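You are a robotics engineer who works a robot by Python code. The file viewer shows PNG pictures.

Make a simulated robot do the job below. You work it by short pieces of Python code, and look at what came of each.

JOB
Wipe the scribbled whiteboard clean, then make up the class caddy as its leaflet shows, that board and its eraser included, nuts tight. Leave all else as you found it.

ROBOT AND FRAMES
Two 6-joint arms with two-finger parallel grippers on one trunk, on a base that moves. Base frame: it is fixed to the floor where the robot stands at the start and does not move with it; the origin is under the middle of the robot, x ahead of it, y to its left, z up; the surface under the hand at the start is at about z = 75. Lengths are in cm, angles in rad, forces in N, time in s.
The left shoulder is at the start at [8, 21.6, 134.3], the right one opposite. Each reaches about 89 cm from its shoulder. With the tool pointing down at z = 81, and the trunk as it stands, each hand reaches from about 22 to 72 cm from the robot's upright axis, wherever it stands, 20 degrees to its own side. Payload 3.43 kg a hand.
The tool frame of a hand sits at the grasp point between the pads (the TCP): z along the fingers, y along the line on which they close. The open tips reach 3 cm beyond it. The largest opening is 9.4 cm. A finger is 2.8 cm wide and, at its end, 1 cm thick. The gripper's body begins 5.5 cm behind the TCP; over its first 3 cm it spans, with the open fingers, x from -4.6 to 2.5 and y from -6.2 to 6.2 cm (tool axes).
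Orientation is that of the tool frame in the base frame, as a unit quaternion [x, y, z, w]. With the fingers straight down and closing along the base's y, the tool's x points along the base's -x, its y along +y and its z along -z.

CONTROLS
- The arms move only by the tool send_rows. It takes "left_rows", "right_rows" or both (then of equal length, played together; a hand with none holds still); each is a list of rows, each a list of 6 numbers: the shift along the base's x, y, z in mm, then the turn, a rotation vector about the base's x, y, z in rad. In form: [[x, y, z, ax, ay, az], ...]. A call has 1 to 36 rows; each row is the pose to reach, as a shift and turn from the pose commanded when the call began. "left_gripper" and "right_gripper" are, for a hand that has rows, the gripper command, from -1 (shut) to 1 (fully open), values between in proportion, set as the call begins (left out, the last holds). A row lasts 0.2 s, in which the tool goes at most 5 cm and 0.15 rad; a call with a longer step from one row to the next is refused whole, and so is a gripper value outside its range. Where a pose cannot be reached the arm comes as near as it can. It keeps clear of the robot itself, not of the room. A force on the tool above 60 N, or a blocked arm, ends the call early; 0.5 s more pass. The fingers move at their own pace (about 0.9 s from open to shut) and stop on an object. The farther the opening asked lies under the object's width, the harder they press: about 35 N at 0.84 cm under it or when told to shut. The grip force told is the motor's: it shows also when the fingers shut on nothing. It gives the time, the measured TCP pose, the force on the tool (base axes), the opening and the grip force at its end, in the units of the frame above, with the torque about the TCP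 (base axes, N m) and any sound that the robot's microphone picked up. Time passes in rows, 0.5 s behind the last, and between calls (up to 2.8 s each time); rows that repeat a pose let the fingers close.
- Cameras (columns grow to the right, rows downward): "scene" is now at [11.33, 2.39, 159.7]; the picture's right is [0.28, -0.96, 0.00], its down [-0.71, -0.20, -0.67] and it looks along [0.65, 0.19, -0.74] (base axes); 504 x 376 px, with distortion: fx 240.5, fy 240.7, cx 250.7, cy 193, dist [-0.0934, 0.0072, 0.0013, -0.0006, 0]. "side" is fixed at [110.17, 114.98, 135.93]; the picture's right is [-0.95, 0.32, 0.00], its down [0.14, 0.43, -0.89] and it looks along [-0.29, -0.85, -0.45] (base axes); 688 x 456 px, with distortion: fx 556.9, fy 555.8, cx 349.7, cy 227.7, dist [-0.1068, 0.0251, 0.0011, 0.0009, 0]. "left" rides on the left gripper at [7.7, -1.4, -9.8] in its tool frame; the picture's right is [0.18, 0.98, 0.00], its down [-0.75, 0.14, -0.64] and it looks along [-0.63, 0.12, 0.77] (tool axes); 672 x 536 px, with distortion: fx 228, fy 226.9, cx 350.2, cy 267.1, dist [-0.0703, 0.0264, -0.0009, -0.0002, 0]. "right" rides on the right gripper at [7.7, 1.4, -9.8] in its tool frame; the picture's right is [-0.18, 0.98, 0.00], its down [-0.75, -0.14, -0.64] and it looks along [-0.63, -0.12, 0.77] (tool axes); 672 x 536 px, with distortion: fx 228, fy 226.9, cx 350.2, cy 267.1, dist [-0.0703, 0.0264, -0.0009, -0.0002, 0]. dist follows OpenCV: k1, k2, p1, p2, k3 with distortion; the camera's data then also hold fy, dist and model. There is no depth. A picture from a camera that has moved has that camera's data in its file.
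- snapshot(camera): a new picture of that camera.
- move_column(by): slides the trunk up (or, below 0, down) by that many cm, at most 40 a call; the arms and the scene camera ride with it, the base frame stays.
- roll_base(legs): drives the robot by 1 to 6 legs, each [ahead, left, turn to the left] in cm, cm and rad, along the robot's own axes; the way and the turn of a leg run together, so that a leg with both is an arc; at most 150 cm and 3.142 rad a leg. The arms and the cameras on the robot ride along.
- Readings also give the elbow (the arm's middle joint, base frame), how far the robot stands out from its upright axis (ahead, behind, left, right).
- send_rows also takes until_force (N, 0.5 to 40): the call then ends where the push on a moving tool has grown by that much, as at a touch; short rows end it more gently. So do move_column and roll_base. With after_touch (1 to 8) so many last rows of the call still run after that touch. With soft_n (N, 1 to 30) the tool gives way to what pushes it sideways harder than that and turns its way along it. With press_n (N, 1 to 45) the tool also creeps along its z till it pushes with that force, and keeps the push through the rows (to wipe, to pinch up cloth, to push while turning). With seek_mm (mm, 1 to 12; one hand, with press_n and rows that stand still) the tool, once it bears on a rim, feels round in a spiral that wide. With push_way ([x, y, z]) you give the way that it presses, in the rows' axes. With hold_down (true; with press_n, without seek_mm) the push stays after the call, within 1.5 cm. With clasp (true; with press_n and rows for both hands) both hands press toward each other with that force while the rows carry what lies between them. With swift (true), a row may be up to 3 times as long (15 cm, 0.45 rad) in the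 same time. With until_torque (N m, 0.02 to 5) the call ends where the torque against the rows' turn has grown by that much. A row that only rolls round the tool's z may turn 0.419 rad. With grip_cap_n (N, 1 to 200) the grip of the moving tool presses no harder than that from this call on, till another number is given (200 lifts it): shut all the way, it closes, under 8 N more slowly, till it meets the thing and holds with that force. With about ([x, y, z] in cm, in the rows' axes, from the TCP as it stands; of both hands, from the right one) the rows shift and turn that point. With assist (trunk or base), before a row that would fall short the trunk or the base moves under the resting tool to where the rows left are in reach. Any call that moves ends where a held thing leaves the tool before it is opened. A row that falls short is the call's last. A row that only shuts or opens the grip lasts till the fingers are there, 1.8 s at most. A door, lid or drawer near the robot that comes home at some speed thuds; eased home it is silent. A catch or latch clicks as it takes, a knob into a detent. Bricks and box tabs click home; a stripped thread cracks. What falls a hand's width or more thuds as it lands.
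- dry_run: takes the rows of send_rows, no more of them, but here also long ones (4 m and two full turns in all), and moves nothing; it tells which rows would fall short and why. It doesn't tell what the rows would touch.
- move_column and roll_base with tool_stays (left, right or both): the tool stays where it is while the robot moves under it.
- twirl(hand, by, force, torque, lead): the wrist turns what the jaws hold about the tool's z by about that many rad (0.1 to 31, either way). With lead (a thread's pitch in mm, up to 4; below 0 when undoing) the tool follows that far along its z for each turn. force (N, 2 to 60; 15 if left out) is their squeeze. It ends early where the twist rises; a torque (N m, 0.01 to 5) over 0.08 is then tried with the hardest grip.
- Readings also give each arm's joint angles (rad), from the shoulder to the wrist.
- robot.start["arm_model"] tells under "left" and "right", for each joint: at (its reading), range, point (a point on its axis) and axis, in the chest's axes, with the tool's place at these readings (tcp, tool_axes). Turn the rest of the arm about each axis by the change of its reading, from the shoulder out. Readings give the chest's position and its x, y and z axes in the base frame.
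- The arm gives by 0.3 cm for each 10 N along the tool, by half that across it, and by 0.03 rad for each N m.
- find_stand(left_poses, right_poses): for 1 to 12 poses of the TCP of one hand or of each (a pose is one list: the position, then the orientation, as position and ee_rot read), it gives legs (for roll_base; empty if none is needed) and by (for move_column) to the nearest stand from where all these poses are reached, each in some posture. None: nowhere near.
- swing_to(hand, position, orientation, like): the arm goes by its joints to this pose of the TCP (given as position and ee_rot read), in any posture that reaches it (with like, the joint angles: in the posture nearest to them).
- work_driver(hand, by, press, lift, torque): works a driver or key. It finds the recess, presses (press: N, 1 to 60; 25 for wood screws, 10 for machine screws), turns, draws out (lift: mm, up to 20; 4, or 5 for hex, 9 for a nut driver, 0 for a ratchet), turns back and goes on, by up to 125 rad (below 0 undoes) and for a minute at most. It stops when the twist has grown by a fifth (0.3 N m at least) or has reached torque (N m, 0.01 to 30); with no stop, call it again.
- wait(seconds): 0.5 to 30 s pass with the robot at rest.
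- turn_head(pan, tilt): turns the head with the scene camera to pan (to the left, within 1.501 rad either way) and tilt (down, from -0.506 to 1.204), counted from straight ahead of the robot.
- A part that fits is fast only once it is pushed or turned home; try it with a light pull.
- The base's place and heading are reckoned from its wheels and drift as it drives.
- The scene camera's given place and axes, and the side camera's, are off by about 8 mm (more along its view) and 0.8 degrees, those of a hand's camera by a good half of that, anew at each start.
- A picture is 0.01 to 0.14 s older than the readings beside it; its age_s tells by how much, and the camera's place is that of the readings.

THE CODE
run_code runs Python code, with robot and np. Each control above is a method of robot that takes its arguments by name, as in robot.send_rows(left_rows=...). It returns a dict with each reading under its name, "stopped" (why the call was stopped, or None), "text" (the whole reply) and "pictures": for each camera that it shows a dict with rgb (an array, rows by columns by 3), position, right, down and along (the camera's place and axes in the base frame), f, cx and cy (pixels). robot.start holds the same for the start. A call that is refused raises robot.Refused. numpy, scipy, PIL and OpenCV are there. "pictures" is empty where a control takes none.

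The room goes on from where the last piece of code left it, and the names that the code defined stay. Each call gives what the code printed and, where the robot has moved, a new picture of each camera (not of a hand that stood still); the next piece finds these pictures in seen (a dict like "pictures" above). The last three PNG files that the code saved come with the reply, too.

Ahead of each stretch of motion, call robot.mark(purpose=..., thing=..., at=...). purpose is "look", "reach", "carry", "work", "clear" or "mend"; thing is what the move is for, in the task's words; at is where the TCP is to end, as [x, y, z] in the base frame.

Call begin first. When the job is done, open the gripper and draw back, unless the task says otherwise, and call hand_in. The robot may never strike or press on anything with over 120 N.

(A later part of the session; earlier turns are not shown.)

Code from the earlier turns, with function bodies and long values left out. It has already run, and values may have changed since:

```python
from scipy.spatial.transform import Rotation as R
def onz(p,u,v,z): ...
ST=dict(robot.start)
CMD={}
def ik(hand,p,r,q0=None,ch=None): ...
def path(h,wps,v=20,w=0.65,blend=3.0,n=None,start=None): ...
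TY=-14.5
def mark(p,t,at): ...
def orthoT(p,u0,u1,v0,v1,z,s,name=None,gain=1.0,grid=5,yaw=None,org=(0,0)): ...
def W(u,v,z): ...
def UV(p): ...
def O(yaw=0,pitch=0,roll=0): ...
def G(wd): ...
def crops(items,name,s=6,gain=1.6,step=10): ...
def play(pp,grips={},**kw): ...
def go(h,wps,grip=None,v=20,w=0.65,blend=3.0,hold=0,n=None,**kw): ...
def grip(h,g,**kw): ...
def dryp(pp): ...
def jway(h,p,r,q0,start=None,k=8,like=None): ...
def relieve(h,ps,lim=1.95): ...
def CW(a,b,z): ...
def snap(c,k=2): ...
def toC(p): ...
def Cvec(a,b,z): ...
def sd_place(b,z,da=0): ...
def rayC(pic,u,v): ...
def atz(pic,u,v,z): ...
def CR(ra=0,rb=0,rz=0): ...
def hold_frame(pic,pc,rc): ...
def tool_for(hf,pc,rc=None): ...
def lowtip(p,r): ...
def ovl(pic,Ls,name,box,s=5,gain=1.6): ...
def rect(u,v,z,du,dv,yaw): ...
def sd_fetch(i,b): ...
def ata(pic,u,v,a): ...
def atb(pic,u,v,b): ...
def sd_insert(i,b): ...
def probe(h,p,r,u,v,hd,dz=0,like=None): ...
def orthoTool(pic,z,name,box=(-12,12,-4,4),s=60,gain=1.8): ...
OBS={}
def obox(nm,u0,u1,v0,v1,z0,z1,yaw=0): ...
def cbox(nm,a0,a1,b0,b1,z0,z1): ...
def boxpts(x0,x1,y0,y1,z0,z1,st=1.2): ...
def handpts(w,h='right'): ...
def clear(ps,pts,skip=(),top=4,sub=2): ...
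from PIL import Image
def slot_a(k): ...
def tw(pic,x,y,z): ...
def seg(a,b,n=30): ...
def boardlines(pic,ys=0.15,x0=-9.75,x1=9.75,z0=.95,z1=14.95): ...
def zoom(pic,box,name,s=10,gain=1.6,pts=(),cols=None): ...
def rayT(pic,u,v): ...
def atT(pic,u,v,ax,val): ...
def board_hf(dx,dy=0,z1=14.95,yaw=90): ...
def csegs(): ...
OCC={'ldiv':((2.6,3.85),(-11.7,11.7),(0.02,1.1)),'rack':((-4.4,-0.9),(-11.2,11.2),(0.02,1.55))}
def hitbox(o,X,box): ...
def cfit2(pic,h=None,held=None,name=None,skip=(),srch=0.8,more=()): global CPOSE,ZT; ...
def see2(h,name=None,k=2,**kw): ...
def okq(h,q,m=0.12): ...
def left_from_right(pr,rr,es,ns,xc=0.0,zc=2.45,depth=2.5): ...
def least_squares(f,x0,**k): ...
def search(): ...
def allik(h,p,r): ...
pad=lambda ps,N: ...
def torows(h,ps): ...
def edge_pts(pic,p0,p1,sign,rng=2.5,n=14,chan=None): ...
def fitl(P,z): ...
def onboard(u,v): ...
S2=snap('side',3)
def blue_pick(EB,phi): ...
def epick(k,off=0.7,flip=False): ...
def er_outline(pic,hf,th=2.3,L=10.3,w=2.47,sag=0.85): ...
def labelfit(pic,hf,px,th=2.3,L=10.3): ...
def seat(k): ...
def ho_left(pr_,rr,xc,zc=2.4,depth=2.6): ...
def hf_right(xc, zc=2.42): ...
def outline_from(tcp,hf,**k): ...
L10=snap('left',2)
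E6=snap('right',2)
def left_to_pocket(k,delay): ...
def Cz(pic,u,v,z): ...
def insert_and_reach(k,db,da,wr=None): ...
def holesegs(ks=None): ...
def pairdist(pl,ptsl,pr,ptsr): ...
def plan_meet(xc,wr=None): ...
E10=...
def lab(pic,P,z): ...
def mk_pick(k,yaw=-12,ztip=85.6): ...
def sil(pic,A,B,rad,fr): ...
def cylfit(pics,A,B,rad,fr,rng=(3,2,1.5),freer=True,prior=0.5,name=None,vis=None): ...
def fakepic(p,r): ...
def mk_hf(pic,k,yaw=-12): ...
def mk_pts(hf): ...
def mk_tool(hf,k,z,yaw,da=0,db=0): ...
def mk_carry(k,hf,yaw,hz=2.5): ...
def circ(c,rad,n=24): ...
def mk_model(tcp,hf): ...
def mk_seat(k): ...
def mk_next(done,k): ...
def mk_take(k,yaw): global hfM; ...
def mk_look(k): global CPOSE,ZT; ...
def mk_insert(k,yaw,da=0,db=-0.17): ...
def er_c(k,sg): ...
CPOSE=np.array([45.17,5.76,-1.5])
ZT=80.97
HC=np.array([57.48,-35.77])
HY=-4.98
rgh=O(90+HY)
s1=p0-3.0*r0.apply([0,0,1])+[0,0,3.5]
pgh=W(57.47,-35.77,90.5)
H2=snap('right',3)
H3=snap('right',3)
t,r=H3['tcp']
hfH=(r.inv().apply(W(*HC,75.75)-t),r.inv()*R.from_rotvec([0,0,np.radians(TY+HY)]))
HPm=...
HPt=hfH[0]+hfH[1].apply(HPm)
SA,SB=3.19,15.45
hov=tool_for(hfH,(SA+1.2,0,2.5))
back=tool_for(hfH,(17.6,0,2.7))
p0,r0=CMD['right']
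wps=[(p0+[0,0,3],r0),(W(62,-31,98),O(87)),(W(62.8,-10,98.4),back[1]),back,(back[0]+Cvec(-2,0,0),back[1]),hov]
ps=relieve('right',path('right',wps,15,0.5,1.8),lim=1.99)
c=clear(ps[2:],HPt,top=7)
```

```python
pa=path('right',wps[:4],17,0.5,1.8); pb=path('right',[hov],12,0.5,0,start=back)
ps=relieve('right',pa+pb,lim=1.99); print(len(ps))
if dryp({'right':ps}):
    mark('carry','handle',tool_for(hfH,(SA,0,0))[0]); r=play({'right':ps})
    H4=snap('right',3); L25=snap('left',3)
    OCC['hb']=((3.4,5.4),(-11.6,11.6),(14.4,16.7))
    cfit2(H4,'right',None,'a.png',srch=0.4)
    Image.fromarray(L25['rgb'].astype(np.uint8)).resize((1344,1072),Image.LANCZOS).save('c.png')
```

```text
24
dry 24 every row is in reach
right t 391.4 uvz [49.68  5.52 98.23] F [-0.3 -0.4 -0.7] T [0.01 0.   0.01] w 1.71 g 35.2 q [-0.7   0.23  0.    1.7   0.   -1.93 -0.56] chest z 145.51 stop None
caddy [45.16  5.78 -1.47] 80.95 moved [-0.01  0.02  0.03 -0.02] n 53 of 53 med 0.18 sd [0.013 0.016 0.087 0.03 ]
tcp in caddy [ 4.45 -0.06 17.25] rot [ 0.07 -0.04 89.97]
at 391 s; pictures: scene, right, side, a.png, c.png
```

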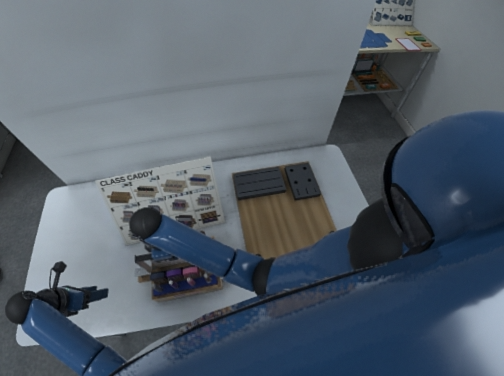

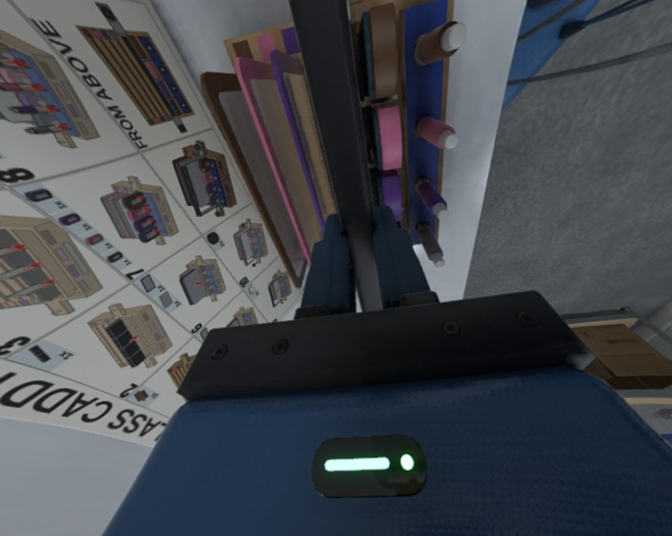

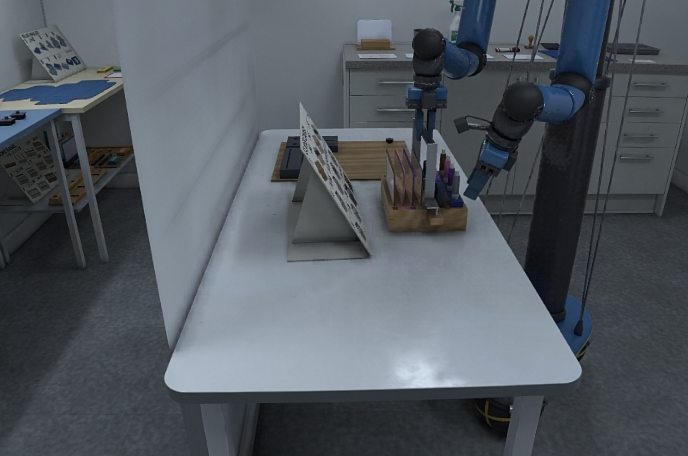

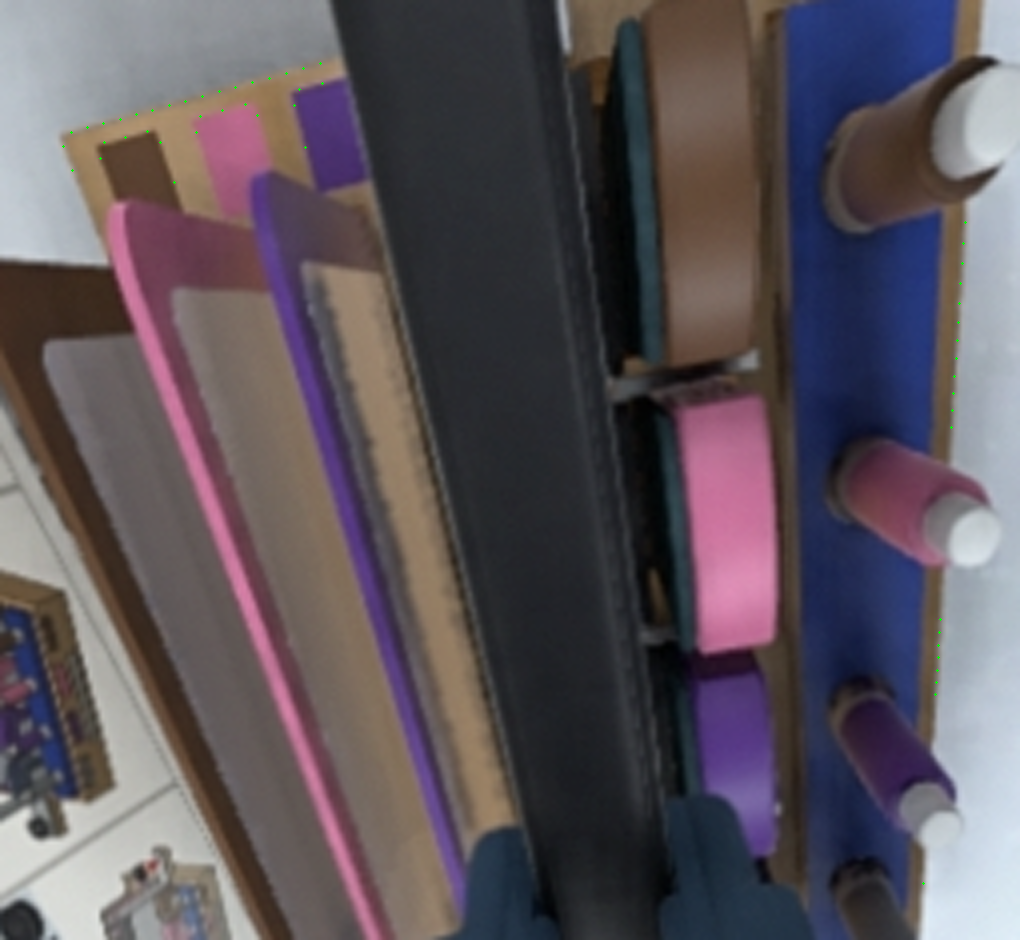

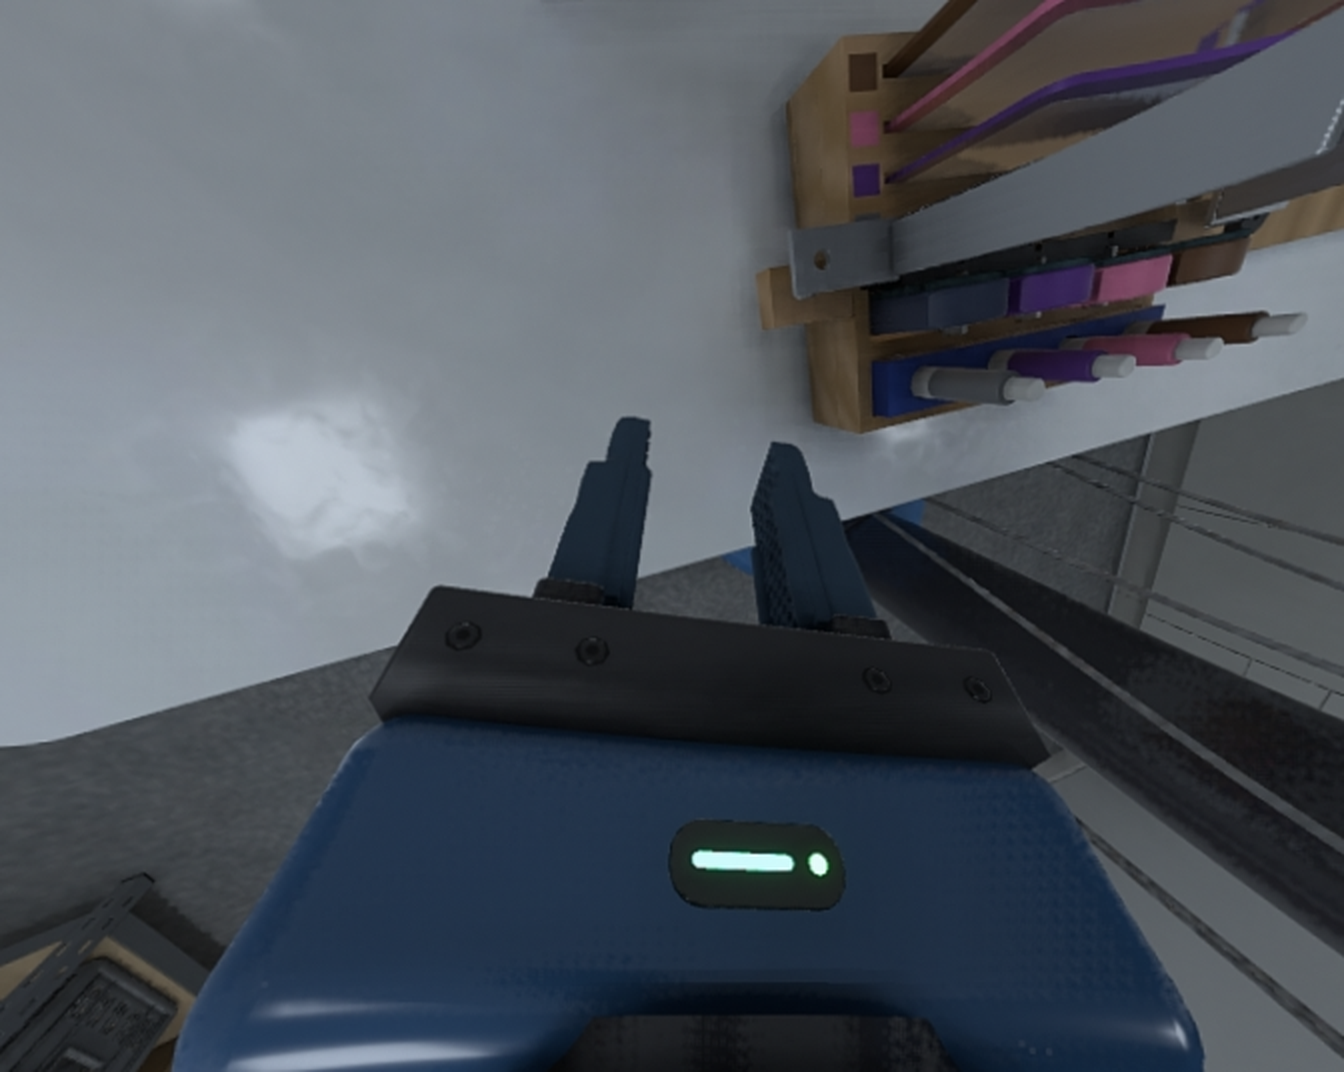

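```python
t,r=H4['tcp']
def h_in_C(tcp,P): t,r=tcp; return np.array([toC(x) for x in t+r.apply(hfH[0]+hfH[1].apply(np.array(P,float)))])
holesC=h_in_C(H4['tcp'],[(0,SB,.27),(0,-SB,.27)]); print('holes by right cam model',holesC.round(2))
foot=lambda sg:np.r_[circ(np.array([0,sg*SB,.27]),.435,14),seg((-1.35,sg*11.25,.27),(-1.35,sg*17.0,.27),14),seg((1.35,sg*11.25,.27),(1.35,sg*17.0,.27),14),seg((-1.35,sg*17,.27),(1.35,sg*17,.27),8)]
strap=lambda sg,b:np.r_[seg((-1.2,sg*b,.27),(-1.2,sg*b,14.1),30),seg((1.2,sg*b,.27),(1.2,sg*b,14.1),30),seg((-1.2,sg*b,14.1),(1.2,sg*b,14.1),8)]
PC=[h_in_C(H4['tcp'],x) for x in(foot(1),strap(1,11.55),foot(-1),strap(-1,11.25))]
c0,z0=CPOSE.copy(),ZT; CPOSE,ZT=np.array([45.17,5.54,-1.62]),80.87
CL=(CPOSE.copy(),ZT); PW=[np.array([CW(*p) for p in P]) for P in PC]
i1=zoom(L25,(375,95,475,175),None,9,1.8,pts=PW); i2=zoom(L25,(582,55,672,135),None,9,1.8,pts=PW)
Image.fromarray(np.hstack([i1,i2])).save('a.png')
zoom(L25,(440,0,672,150),'b.png',5,1.8,pts=PW)
print('left hole seen',Cz(L25,410.8,129.3,2.77).round(2),Cz(L25,410.8,129.3,2.6).round(2),'cam',toC(np.array(L25['position'])).round(1))
CPOSE,ZT=c0,z0
```

```text
holes by right cam model [[  4.44  15.49   2.85]
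 [  4.52 -15.41   2.72]]
left hole seen [ 4.46 15.58  2.77] [ 4.48 15.48  2.6 ] cam [ 2.  28.5 24.7]
at 391 s; pictures: a.png, b.png
```

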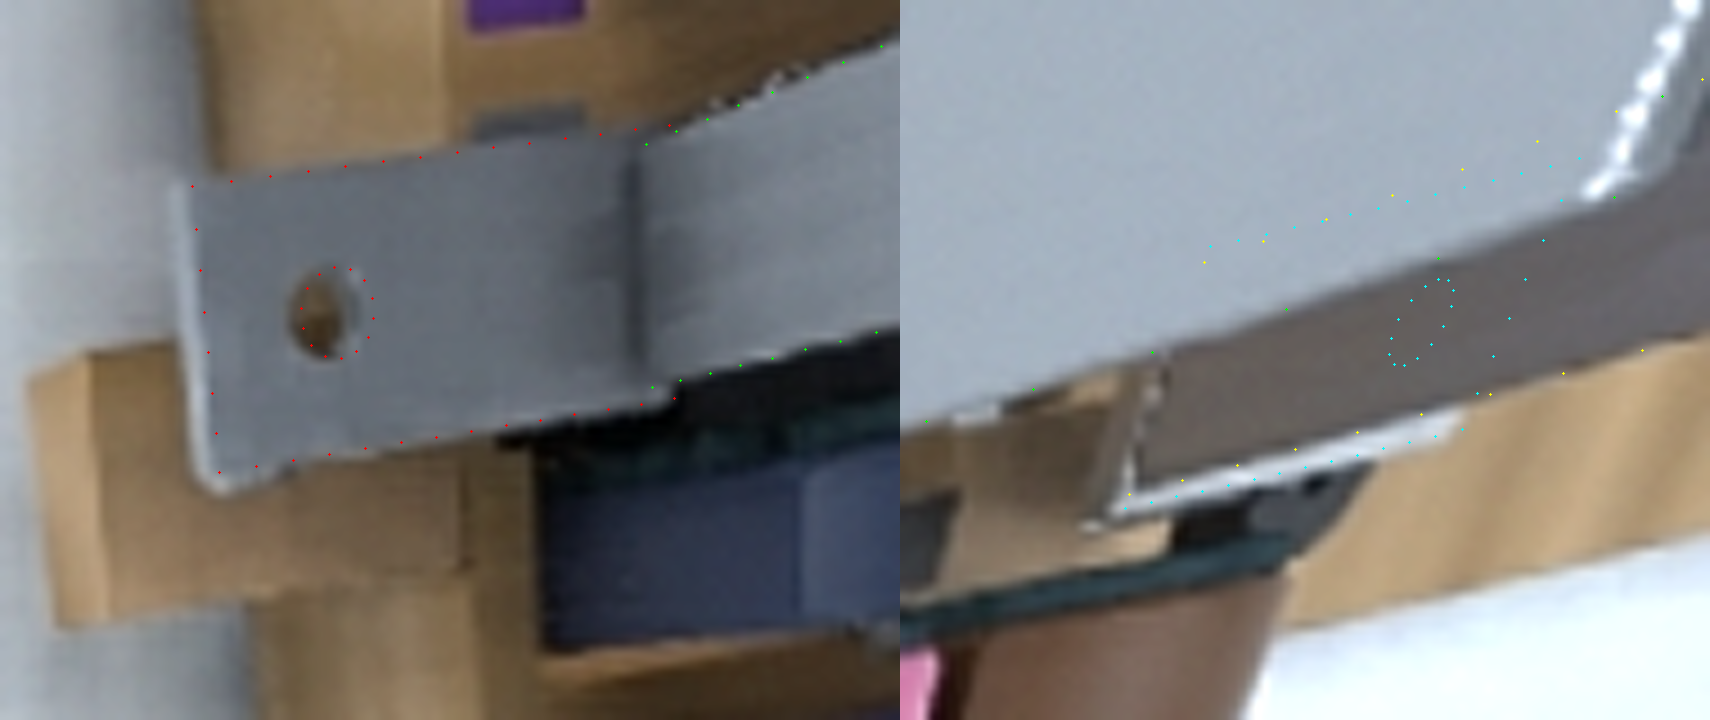

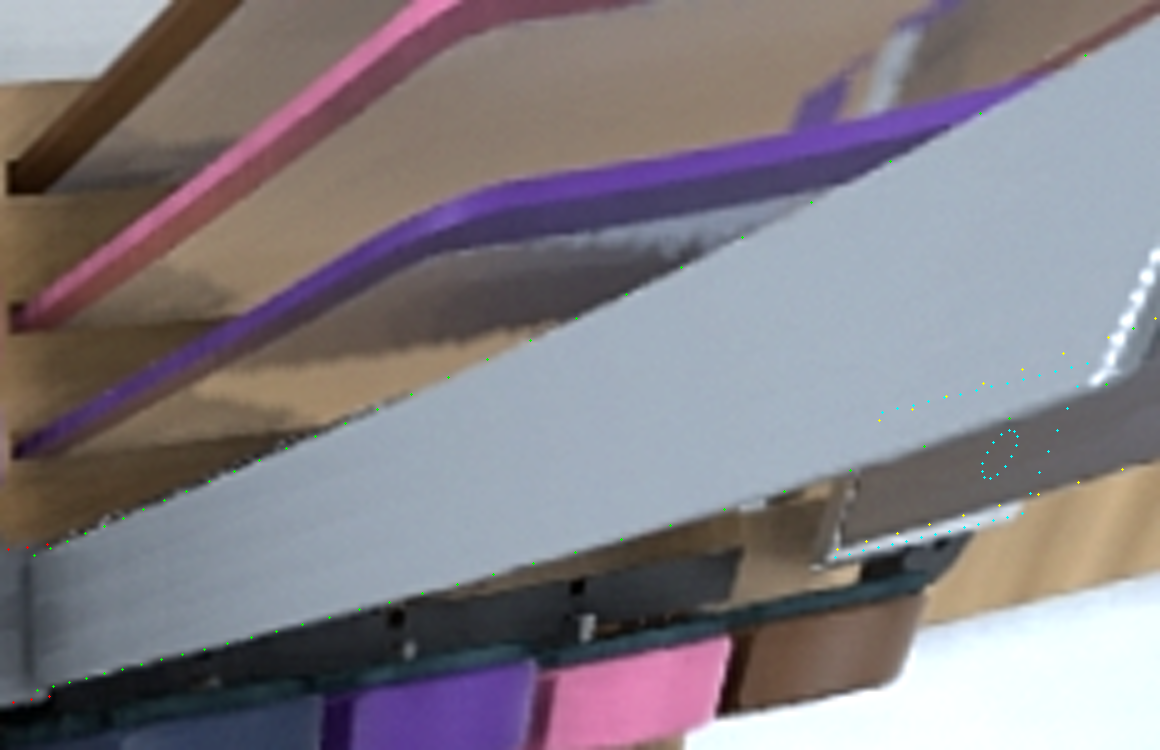

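```python
w0=tool_for(hfH,(3.24,-0.04,2.35)); w1=tool_for(hfH,(3.24,-0.04,2.1)); w2=tool_for(hfH,(3.24,-0.04,-0.4))
ps=path('right',[w0],3,0.1,0)+path('right',[w1,w2],1.6,0.1,0,start=w0)
r=play({'right':ps},{},until_force=4)
H5=snap('right',3); L26=snap('left',3)
print('holes',h_in_C(H5['tcp'],[(0,SB,0),(0,-SB,0)]).round(2))
S3=snap('scene',3)
i1=zoom(L26,(375,95,475,175),None,9,1.8); i2=zoom(L26,(562,65,652,145),None,9,1.8)
Image.fromarray(np.hstack([i1,i2])).save('a.png')
```

```text
right t 394.9 uvz [48.47  5.6  95.9 ] F [-0.1  0.3  0.2] T [-0.03  0.    0.01] w 1.71 g 35.5 q [-0.73  0.2   0.    1.66 -0.   -1.87 -0.53] chest z 145.51 stop stopped in row 15 (right hand): the force on the tool changed by as much as was asked; the commanded pose now lies on the row's line, as far along as the tool got
  | stopped in row 15 (right hand): the force on the tool changed by as much as was asked; the commanded pose now lies on the row's line, as far along as the tool got
holes [[  3.3   15.48   0.18]
 [  3.39 -15.42   0.14]]
at 395 s; pictures: scene, right, side, a.png
```

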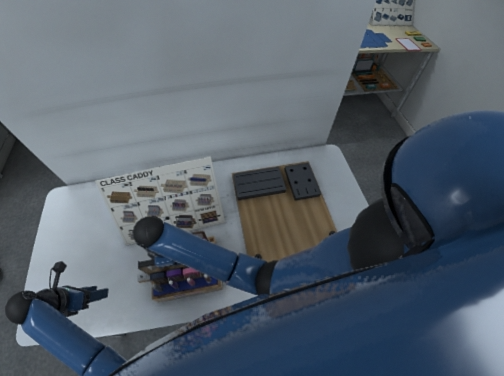

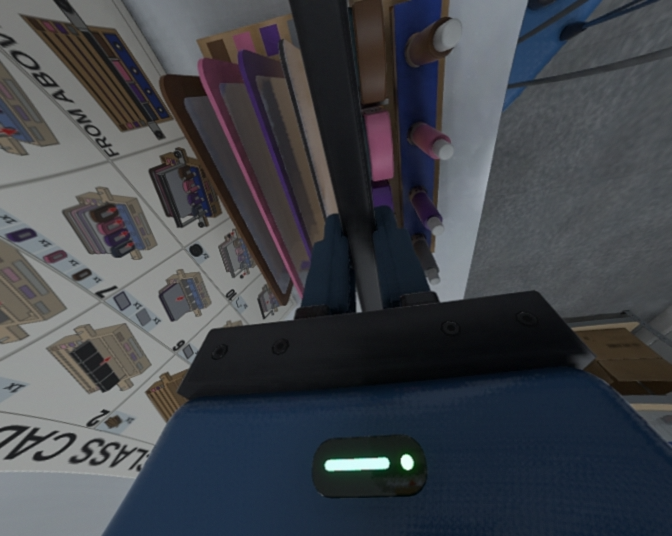

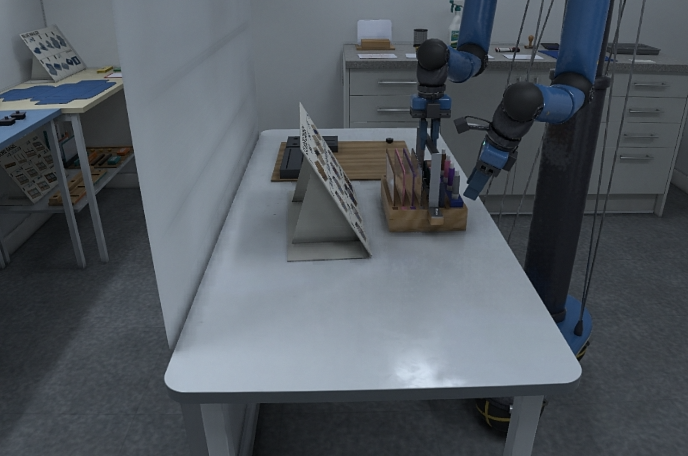

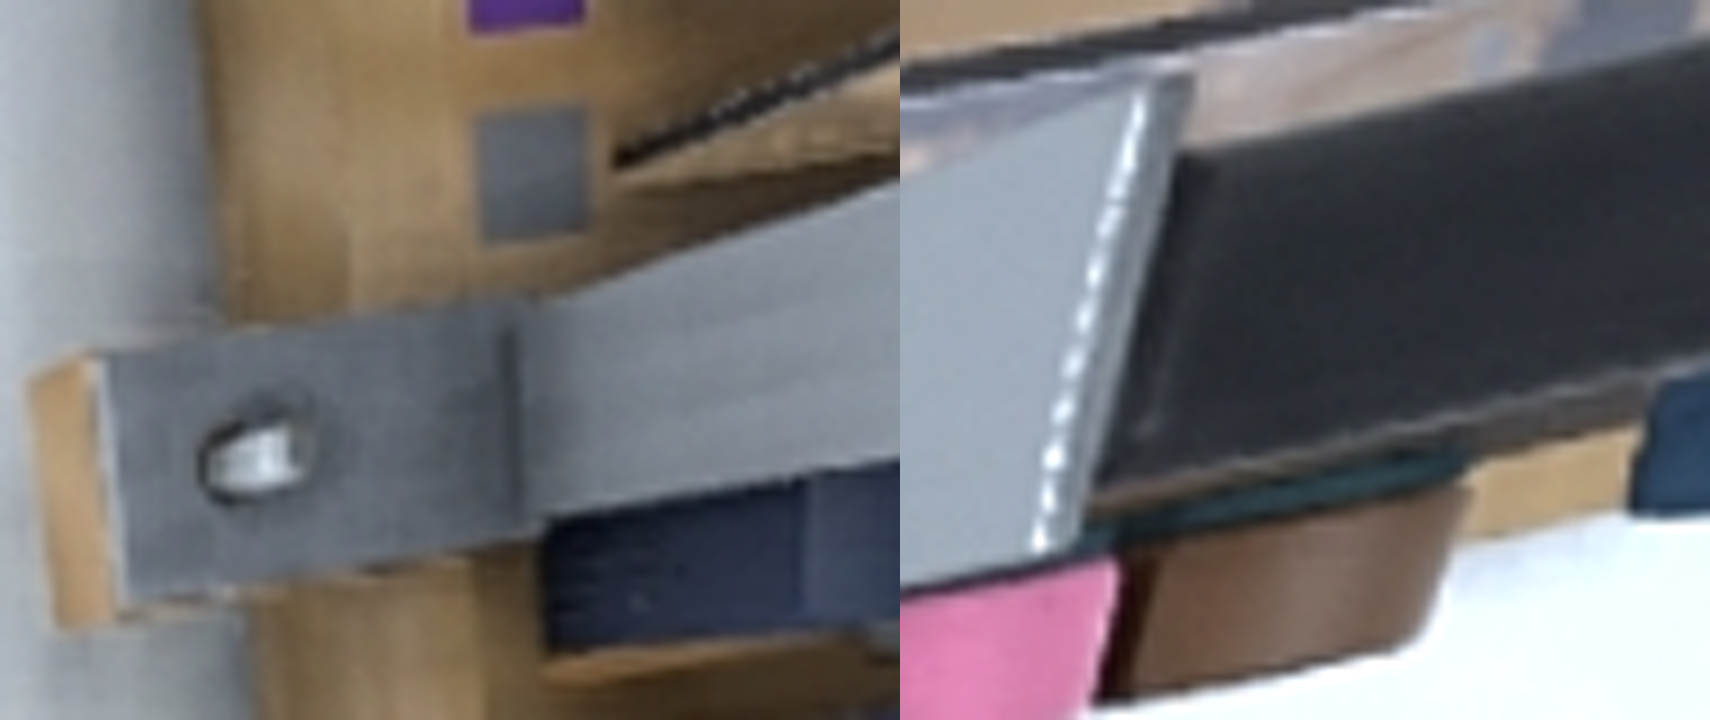

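```python
def boxedges(x0,x1,y0,y1,z0,z1,n=14):
    P=[]
    for a in(x0,x1):
        for b in(y0,y1): P.append(seg((a,b,z0),(a,b,z1),n))
        for c in(z0,z1): P.append(seg((a,y0,c),(a,y1,c),n))
    for b in(y0,y1):
        for c in(z0,z1): P.append(seg((x0,b,c),(x1,b,c),n))
    return np.concatenate(P)
t,r=E6['tcp']; Bx=[boxedges(-2.45,2.45,-4.52,4.52,-7.3,-5.5),boxedges(-2.45,2.45,-4.52,4.52,-11,-7.3),boxedges(-4.6,-2.45,-1.6,1.6,-11,-6.5)]
zoom(L10,(390,140,600,320),'a.png',6,2.0,pts=[t+r.apply(b) for b in Bx])
zoom(L10,(390,140,600,320),'b.png',6,2.0)
t,r=L26['tcp']; S4=snap('side',3); S2b=S2
zoom(S4,(440,70,560,210),'c.png',7,1.8)
hp=handpts(3.5); 
for z0_,z1_ in[(-5.6,-5.4),(-7,-5.6),(-9,-7),(-12,-9),(-16,-12),(-26,-16)]:
    m=(hp[:,2]>=z0_)&(hp[:,2]<z1_); print(z0_,z1_,hp[m].min(0)[:2] if m.any() else None,hp[m].max(0)[:2] if m.any() else None)
```

```text
-5.6 -5.4 [-4.6  -4.52] [2.45 4.52]
-7 -5.6 [-4.6  -4.52] [2.45 4.52]
-9 -7 [-4.6  -4.52] [10.    4.52]
-12 -9 [-4.6  -4.52] [10.    4.52]
-16 -12 [-3.8 -3.8] [10.   3.8]
-26 -16 [-3.8 -3.8] [3.8 3.8]
at 395 s; pictures: a.png, b.png, c.png
```

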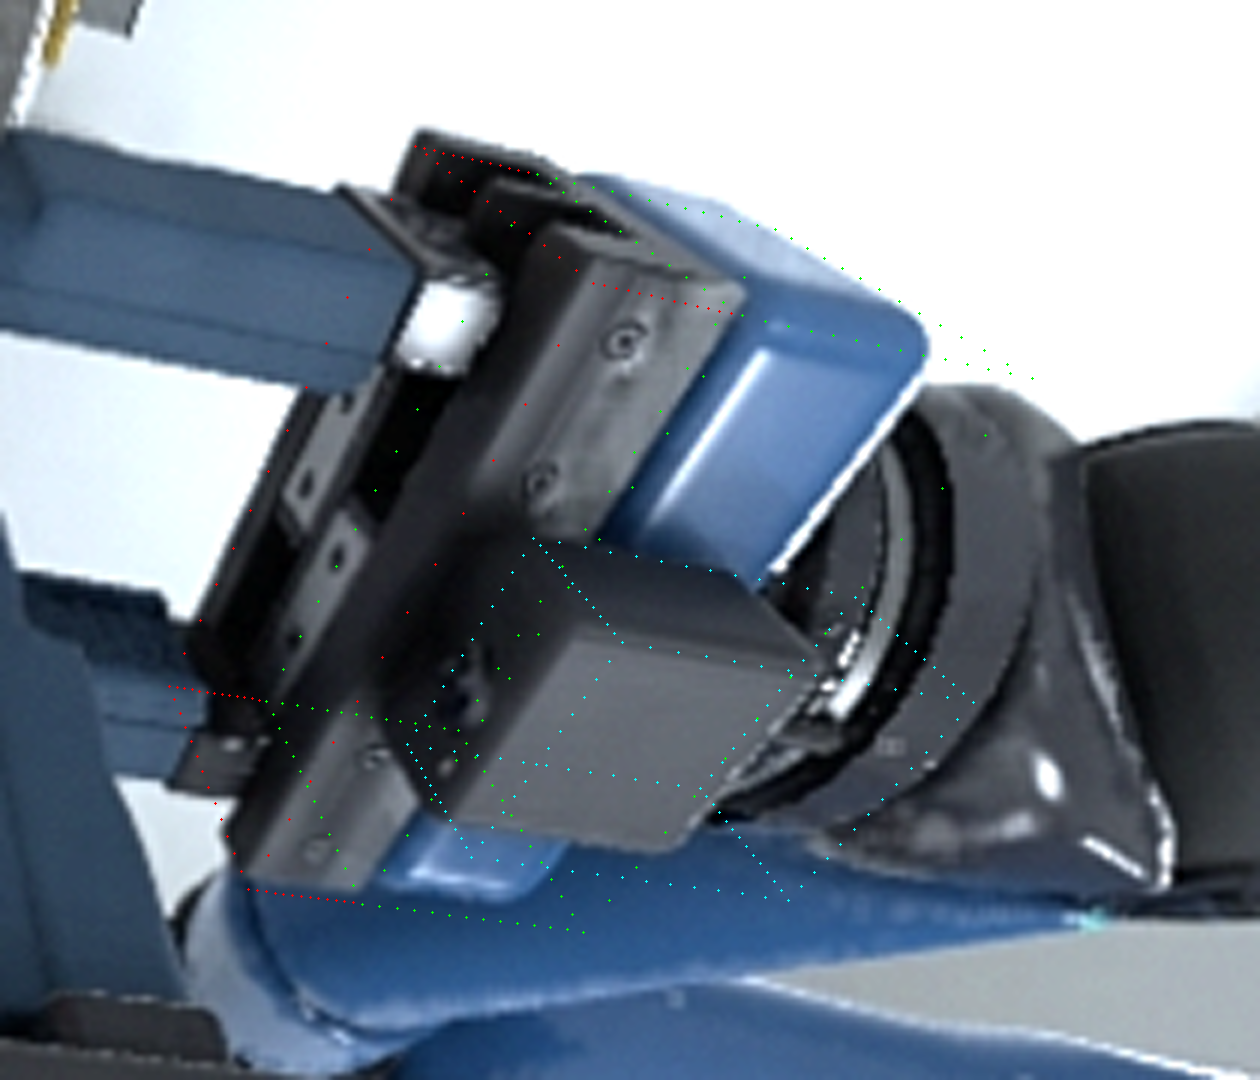

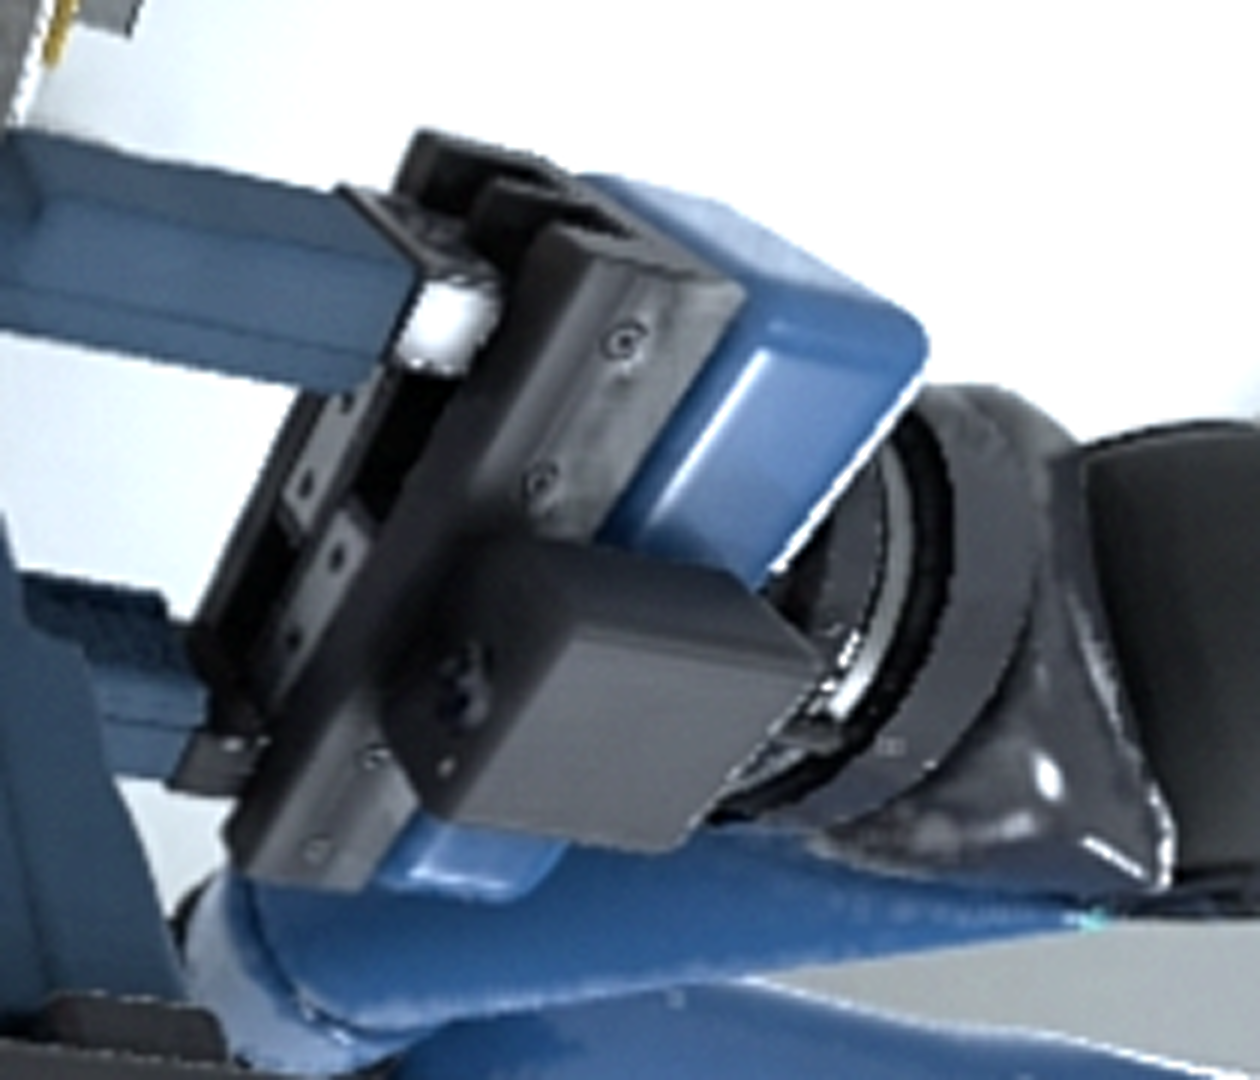

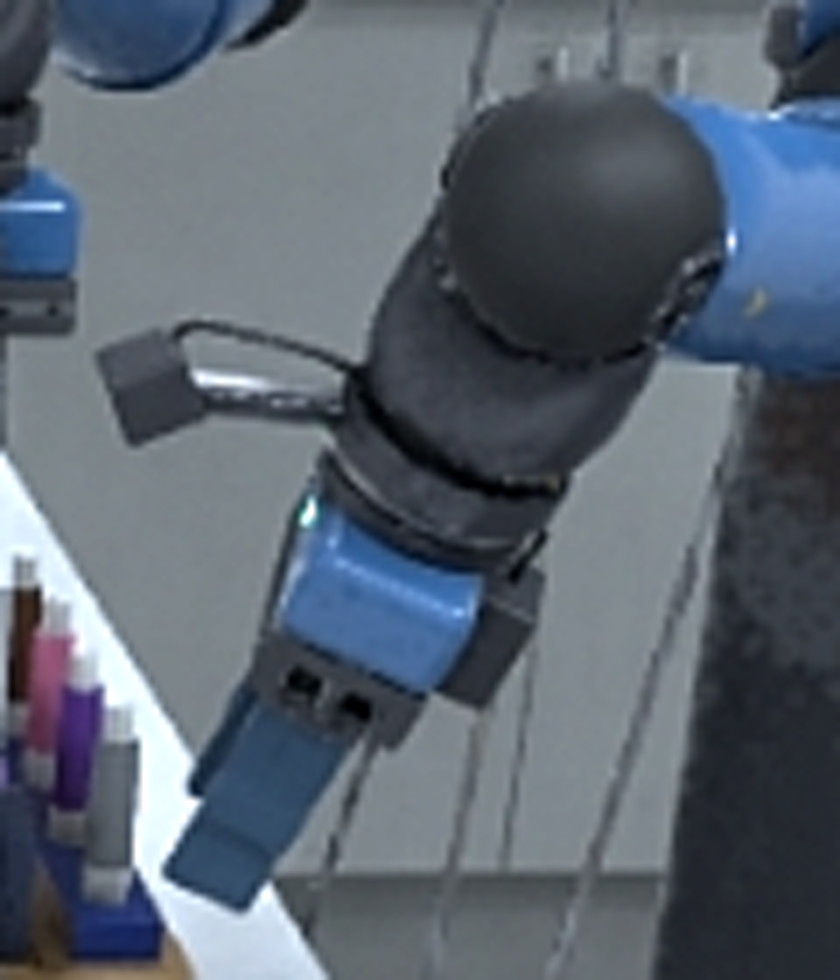

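```python
OCC['hb']=((2.2,4.2),(-11.6,11.6),(12.0,14.2))
for sg,nm in((1,'L'),(-1,'R')):
    b0,b1=sorted((sg*11.25,sg*11.57)); cbox('strap'+nm,2.0,4.45,b0,b1,0,14.15); OCC['strap'+nm]=((1.9,4.55),(b0,b1),(0.3,14.2))
    b0,b1=sorted((sg*11.25,sg*17.05)); cbox('foot'+nm,1.85,4.6,b0,b1,0,0.28)
cbox('bar',2.3,4.15,-11.3,11.3,12.0,14.0)
def hand2(w,h):
    ys=1 if h=='right' else -1; cy=0.56 if h=='right' else -1.6; cx=7.3 if h=='right' else 7.9
    P=[boxpts(-2.45,2.45,-4.6,4.6,-10,-5.5,.45),boxpts(-4.6,-2.45,-1.5,1.5,-9.4,-6.4,.4),boxpts(cx-1.8,cx+2.4,cy-1.9,cy+1.9,-13.2,-8.6,.6),boxpts(2.5,cx,-1.5,1.5,-15,-11.5,.8)]
    th=np.linspace(0,2*np.pi,40)
    for z in np.arange(-25,-10,.8): P.append(np.c_[3.8*np.cos(th),3.8*np.sin(th),0*th+z])
    for s in(1,-1):
        y0,y1=sorted((s*w/2,s*(w/2+1.0))); P.append(boxpts(-1.4,1.4,y0,y1,.5,3,.4)); y0,y1=sorted((s*w/2,s*(w/2+1.6))); P.append(boxpts(-1.45,1.45,y0,y1,-5.5,.5,.5))
    return np.concatenate(P)
TAU=15; GH=0.55
def nut_tool(c,yaw_table,tau=None):
    r_=O(yaw_table,TAU if tau is None else tau); z=r_.apply([0,0,1])
    tip=c+[0,0,GH]+0.45*np.r_[z[:2],0]; return tip-3*z,r_
SK=('footL','footR','stud1','stud-1','ears','caddy')
for tau in(12,15,18):
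    for d in(0,50,60,70,80):
        print(tau,d,end=' '); clear([nut_tool(CW(3.22,-SB,0.28),90+CPOSE[2]+s*d,tau) for s in(1,-1)],hand2(3.5,'right'),skip=SK,top=2,sub=1)
NR=W(50.14,-54.2,75.75); NL=W(47.8,-21.9,75.75)
print('nut L from H3',UV(np.ravel(onz(H3,455.5,260.3,77.15))).round(2),UV(np.ravel(onz(E10,322.5,11,77.15))).round(2))
for yw in(-30,-60,-90):
    pl_=nut_tool(NL,yw); print(yw,ik('left',*pl_,np.array([-1,.3,0,1,0,-1.1,0]))[0].round(2))
    print(robot.dry_run(left_rows=torows('left',[(W(36,15,98),O(30,15)),(W(36,-8,95),O(yw/2,15)),(pl_[0]+[0,0,8],pl_[1]),pl_]))['text'][:300])
```

```text
12 0 clear [('strapR', (1.24, 0)), ('bar', (1.7, 1))]
12 50 clear [('strapR', (0.7, 1)), ('p_brown', (1.05, 1))]
12 60 clear [('strapR', (0.21, 0)), ('p_brown', (0.85, 1))]
12 70 clear [('strapR', (-0.16, 0)), ('bar', (0.33, 0))]
12 80 clear [('bar', (-0.29, 0)), ('strapR', (-0.16, 0))]
15 0 clear [('strapR', (1.75, 0)), ('bar', (2.19, 1))]
15 50 clear [('strapR', (0.8, 0)), ('p_brown', (1.12, 1))]
15 60 clear [('strapR', (0.54, 0)), ('p_brown', (0.91, 1))]
15 70 clear [('strapR', (-0.08, 0)), ('bar', (0.86, 0))]
15 80 clear [('strapR', (-0.16, 0)), ('bar', (0.21, 0))]
18 0 clear [('strapR', (2.27, 0)), ('bar', (2.67, 1))]
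18 50 clear [('strapR', (0.83, 1)), ('p_brown', (1.2, 1))]
18 60 clear [('strapR', (0.61, 1)), ('p_brown', (0.97, 1))]
18 70 clear [('strapR', (0.34, 0)), ('p_brown', (0.87, 1))]
18 80 clear [('strapR', (-0.15, 1)), ('bar', (0.69, 0))]
nut L from H3 [ 47.76 -22.19  77.15] [ 47.88 -21.41  77.15]
-30 [-1.09  0.23  0.    1.07 -0.08 -1.05  0.32]
left hand would fall short: row 2, 3, 4 (row 2: the arm would meet the other arm; short by 1.3 cm and 0.052 rad; no clear posture reaches the last pose from here; it does with the base -7.1 cm ahead and -7.1 to the left; it does with the tool turned by [-0.175, 0.175, -0.07] rad about the base axes;
-60 [-1.02  0.23  0.    1.06  0.09 -1.05 -0.35]
left hand would fall short: row 2, 3, 4 (row 2: the arm would meet the other arm; short by 0.8 cm and 0.035 rad; no clear posture reaches the last pose from here; it does with the base -7.1 cm ahead and -7.1 to the left; it does with the tool turned by [-0.244, -0.07, 0.0] rad about the base axes; w
-90 [-0.96  0.3   0.    0.97  0.23 -1.11 -0.98]
left hand would fall short: row 2, 3, 4 (row 2: the arm would meet the other arm; short by 0.9 cm and 0.052 rad; another posture of the arm reaches the last pose; with assist the robot looks for a place from which the rows are in reach)
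at 395 s; pictures: scene, side
```

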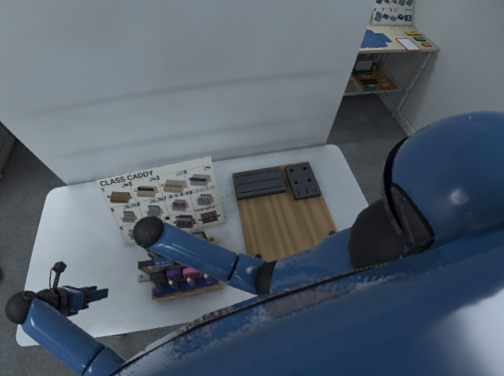

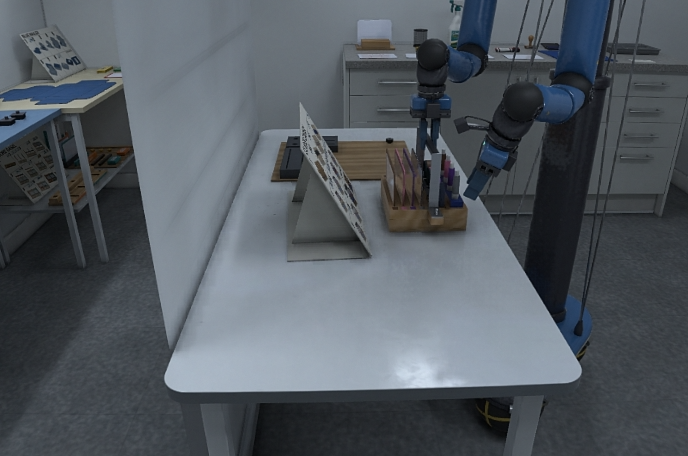

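```python
NL=W(47.8,-22.0,75.75)
YR=90; YL=-45
pkR=nut_tool(NR,YR); pkL=nut_tool(NL,YL)
p0,r0=CMD['right']
wr=[(p0+[0,0,4.5],r0),(W(50,-18,99),O(89,8)),(pkR[0]+[0,0,9]+W(0,5,0),pkR[1]),(pkR[0]+[0,0,4.5],pkR[1])]
pr=[CMD['right']]*3+relieve('right',path('right',wr,24,0.6,2.5),lim=1.98)
p0,r0=CMD['left']; qL=np.array(ST['left_joint angles'])
jw=jway('left',pkL[0]+[0,0,7],pkL[1],qL,k=6,like=np.array([-1,.2,0,1.2,0,-1.2,0]))
print([UV(p).round(0).tolist() for p,r in jw])
pos=[W(37,21,96),W(35,10,96),W(35,0,96),W(37,-10,94),W(42,-17,90),pkL[0]+[0,0,7]]
wl=[(p,r_) for p,(q,r_) in zip(pos,jw)]+[(pkL[0]+[0,0,4.5],pkL[1])]
pl=[CMD['left']]*3+relieve('left',path('left',wl,22,0.7,2.5))
N=max(len(pl),len(pr)); print(len(pl),len(pr))
clear(pl,hand2(4.0,'left')); clear(pr[6:],hand2(4.0,'right')); clear([pkL],hand2(4.0,'left'))
dryp({'left':pad(pl,N)+[pkL],'right':pad(pr,N)+[pkR]})
```

```text
lean [0. 0. 2. 2. 0. 0. 0. 0. 0. 0. 0. 0. 0. 0. 0. 0. 0.]
joints [ 0.57  0.01  0.    1.78  0.44 -1.83  2.05] -> [-1.05  0.17  0.    1.38  0.   -1.29 -0.01]
[[49.0, 25.0, 92.0], [53.0, 17.0, 91.0], [55.0, 8.0, 89.0], [55.0, -2.0, 88.0], [53.0, -12.0, 87.0], [47.0, -22.0, 86.0]]
32 20
clear [('k_brown', (3.94, 17)), ('k_grey', (4.3, 9)), ('k_pink', (4.36, 15)), ('k_purple', (4.62, 13))]
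clear [('strapR', (1.55, 1)), ('bar', (1.73, 1)), ('tray', (4.64, 13)), ('table', (5.39, 13))]
clear [('tray', (0.14, 0)), ('table', (0.89, 0)), ('footR', (5.01, 0)), ('ears', (5.02, 0))]
dry 33 left hand would fall short: row 25, 26, 27, 28, 29, 30, 31, 32, 33 (row 25: the arm would meet the robot's body; short by 0.8 cm and 0.052 rad; no clear posture reaches the last pose from here; it does with the base -7.1 cm ahead and -7.1 to the left; it does with the tool turned by [-0.122, 0.209, -0.07] rad about the base axes; with assist the robot looks for a place from which the rows are in reach)
at 395 s; pictures: scene, side
```

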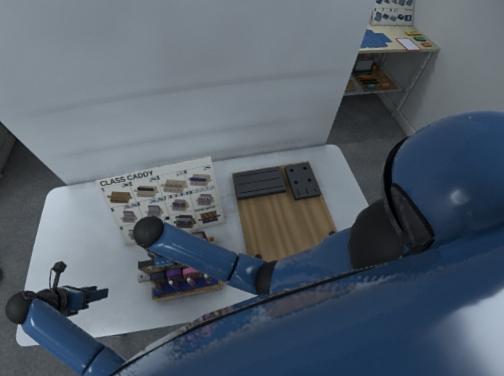

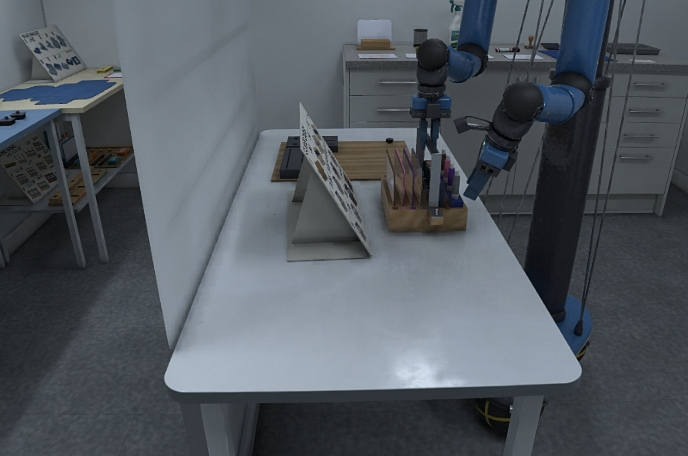

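```python
for YL in(-100,-115):
    pkL=nut_tool(NL,YL)
    jw=jway('left',pkL[0]+[0,0,7],pkL[1],qL,k=6,like=np.array([-1,.2,0,1.2,0.2,-1.2,-1.2]))
    pos=[W(39,23,96.5),W(38.5,14,97),W(39.5,5,97),W(41.5,-5,96.5),W(44.5,-14.5,93),pkL[0]+[0,0,7]]
    wl=[(p,r_) for p,(q,r_) in zip(pos,jw)]+[(pkL[0]+[0,0,4.5],pkL[1])]
    pl=[CMD['left']]*1+relieve('left',path('left',wl,22,0.72,2.5))
    N=max(len(pl),len(pr)); print(YL,len(pl),len(pr))
    clear(pl,hand2(4.0,'left')); clear([pkL],hand2(4.0,'left'),top=5)
    if dryp({'left':pad(pl,N)+[pkL],'right':pad(pr,N)+[pkR]}): break
```

```text
joints [ 0.57  0.01  0.    1.78  0.44 -1.83  2.05] -> [-0.94  0.26  0.    1.26  0.23 -1.4  -1.11]
-100 35 20
clear [('strapR', (0.87, 31)), ('bar', (1.3, 31)), ('k_brown', (2.28, 23)), ('k_pink', (2.85, 19))]
clear [('tray', (0.14, 0)), ('table', (0.89, 0)), ('strapR', (1.74, 0)), ('stud-1', (2.14, 0)), ('p_brown', (2.82, 0))]
dry 36 every row is in reach
at 395 s; pictures: scene, side
```

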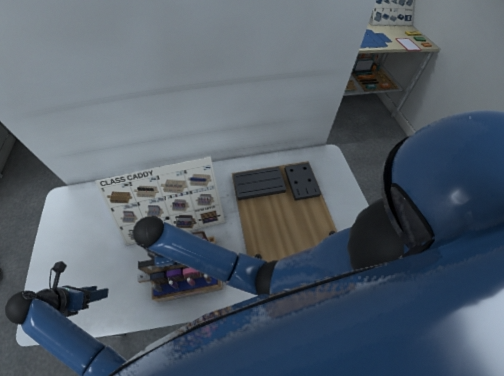

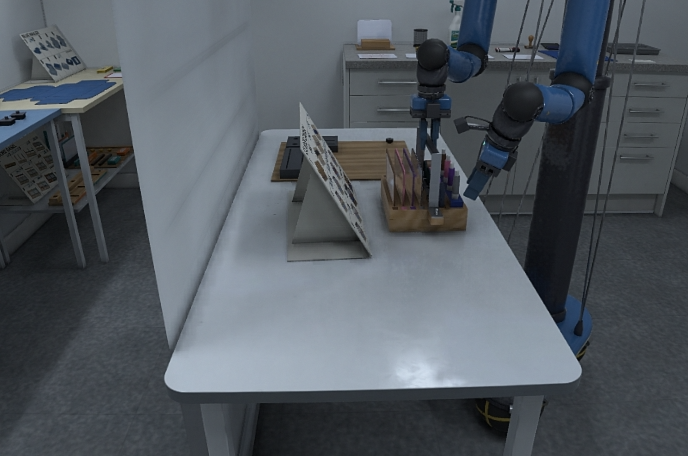

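```python
pos=[W(39,23,96.5),W(38.5,13,97.2),W(39.5,3,97.5),W(41.5,-8,97),W(45,-19,95),pkL[0]+[0,0,9]+W(0,-1.0,0)]
wl=[(p,r_) for p,(q,r_) in zip(pos,jw)]+[(pkL[0]+[0,0,4.0]+W(0,-0.3,0),pkL[1])]
pl=[CMD['left']]*1+relieve('left',path('left',wl,22,0.72,2.5))
N=max(len(pl),len(pr)); print(len(pl),len(pr)); c=clear(pl,hand2(4.0,'left'))
pairdist(pad(pl,N),handpts(4,'left'),pad(pr,N),handpts(4))
if c>1.5 and N<=36 and dryp({'left':pad(pl,N),'right':pad(pr,N)}):
    mark('reach','thumb nuts',pkR[0])
    r=play({'left':pad(pl,N),'right':pad(pr,N)},{'right':G(3.9)})
    N1=snap('left',3); N2=snap('right',3)
    orthoT(N1,44,52,-26,-18,77.15,100,'a.png',gain=2.0,grid=1); orthoT(N2,46,54,-58,-50,77.15,100,'b.png',gain=2.0,grid=1)
```

```text
36 20
clear [('strapR', (2.04, 35)), ('bar', (2.33, 35)), ('k_brown', (3.42, 21)), ('k_pink', (3.5, 19))]
hand to hand [19. 19. 17. 15. 13. 15. 18. 21. 24. 26. 29. 32. 35. 38. 41. 43. 46. 48. 48. 47. 45. 43. 41. 39. 37. 34. 33. 31. 30. 29. 29. 28. 27. 27. 27. 27.]
dry 36 every row is in reach
left t 403.0 uvz [ 47.76 -21.7   83.14] F [ 0.8 -0.2  0.7] T [-0.04  0.01  0.  ] w 3.79 g 0.0 q [-0.95  0.28  0.    1.13  0.24 -1.29 -1.13] chest z 145.51 stop None
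right t 403.0 uvz [ 50.1  -55.01  83.84] F [-0.5 -0.2  0.4] T [ 0.   -0.01  0.  ] w 3.91 g 0.1 q [ 1.17  0.09  0.    1.4   0.17 -1.7  -2.45] chest z 145.51 stop None
at 403 s; pictures: scene, right, left, side, a.png, b.png
```

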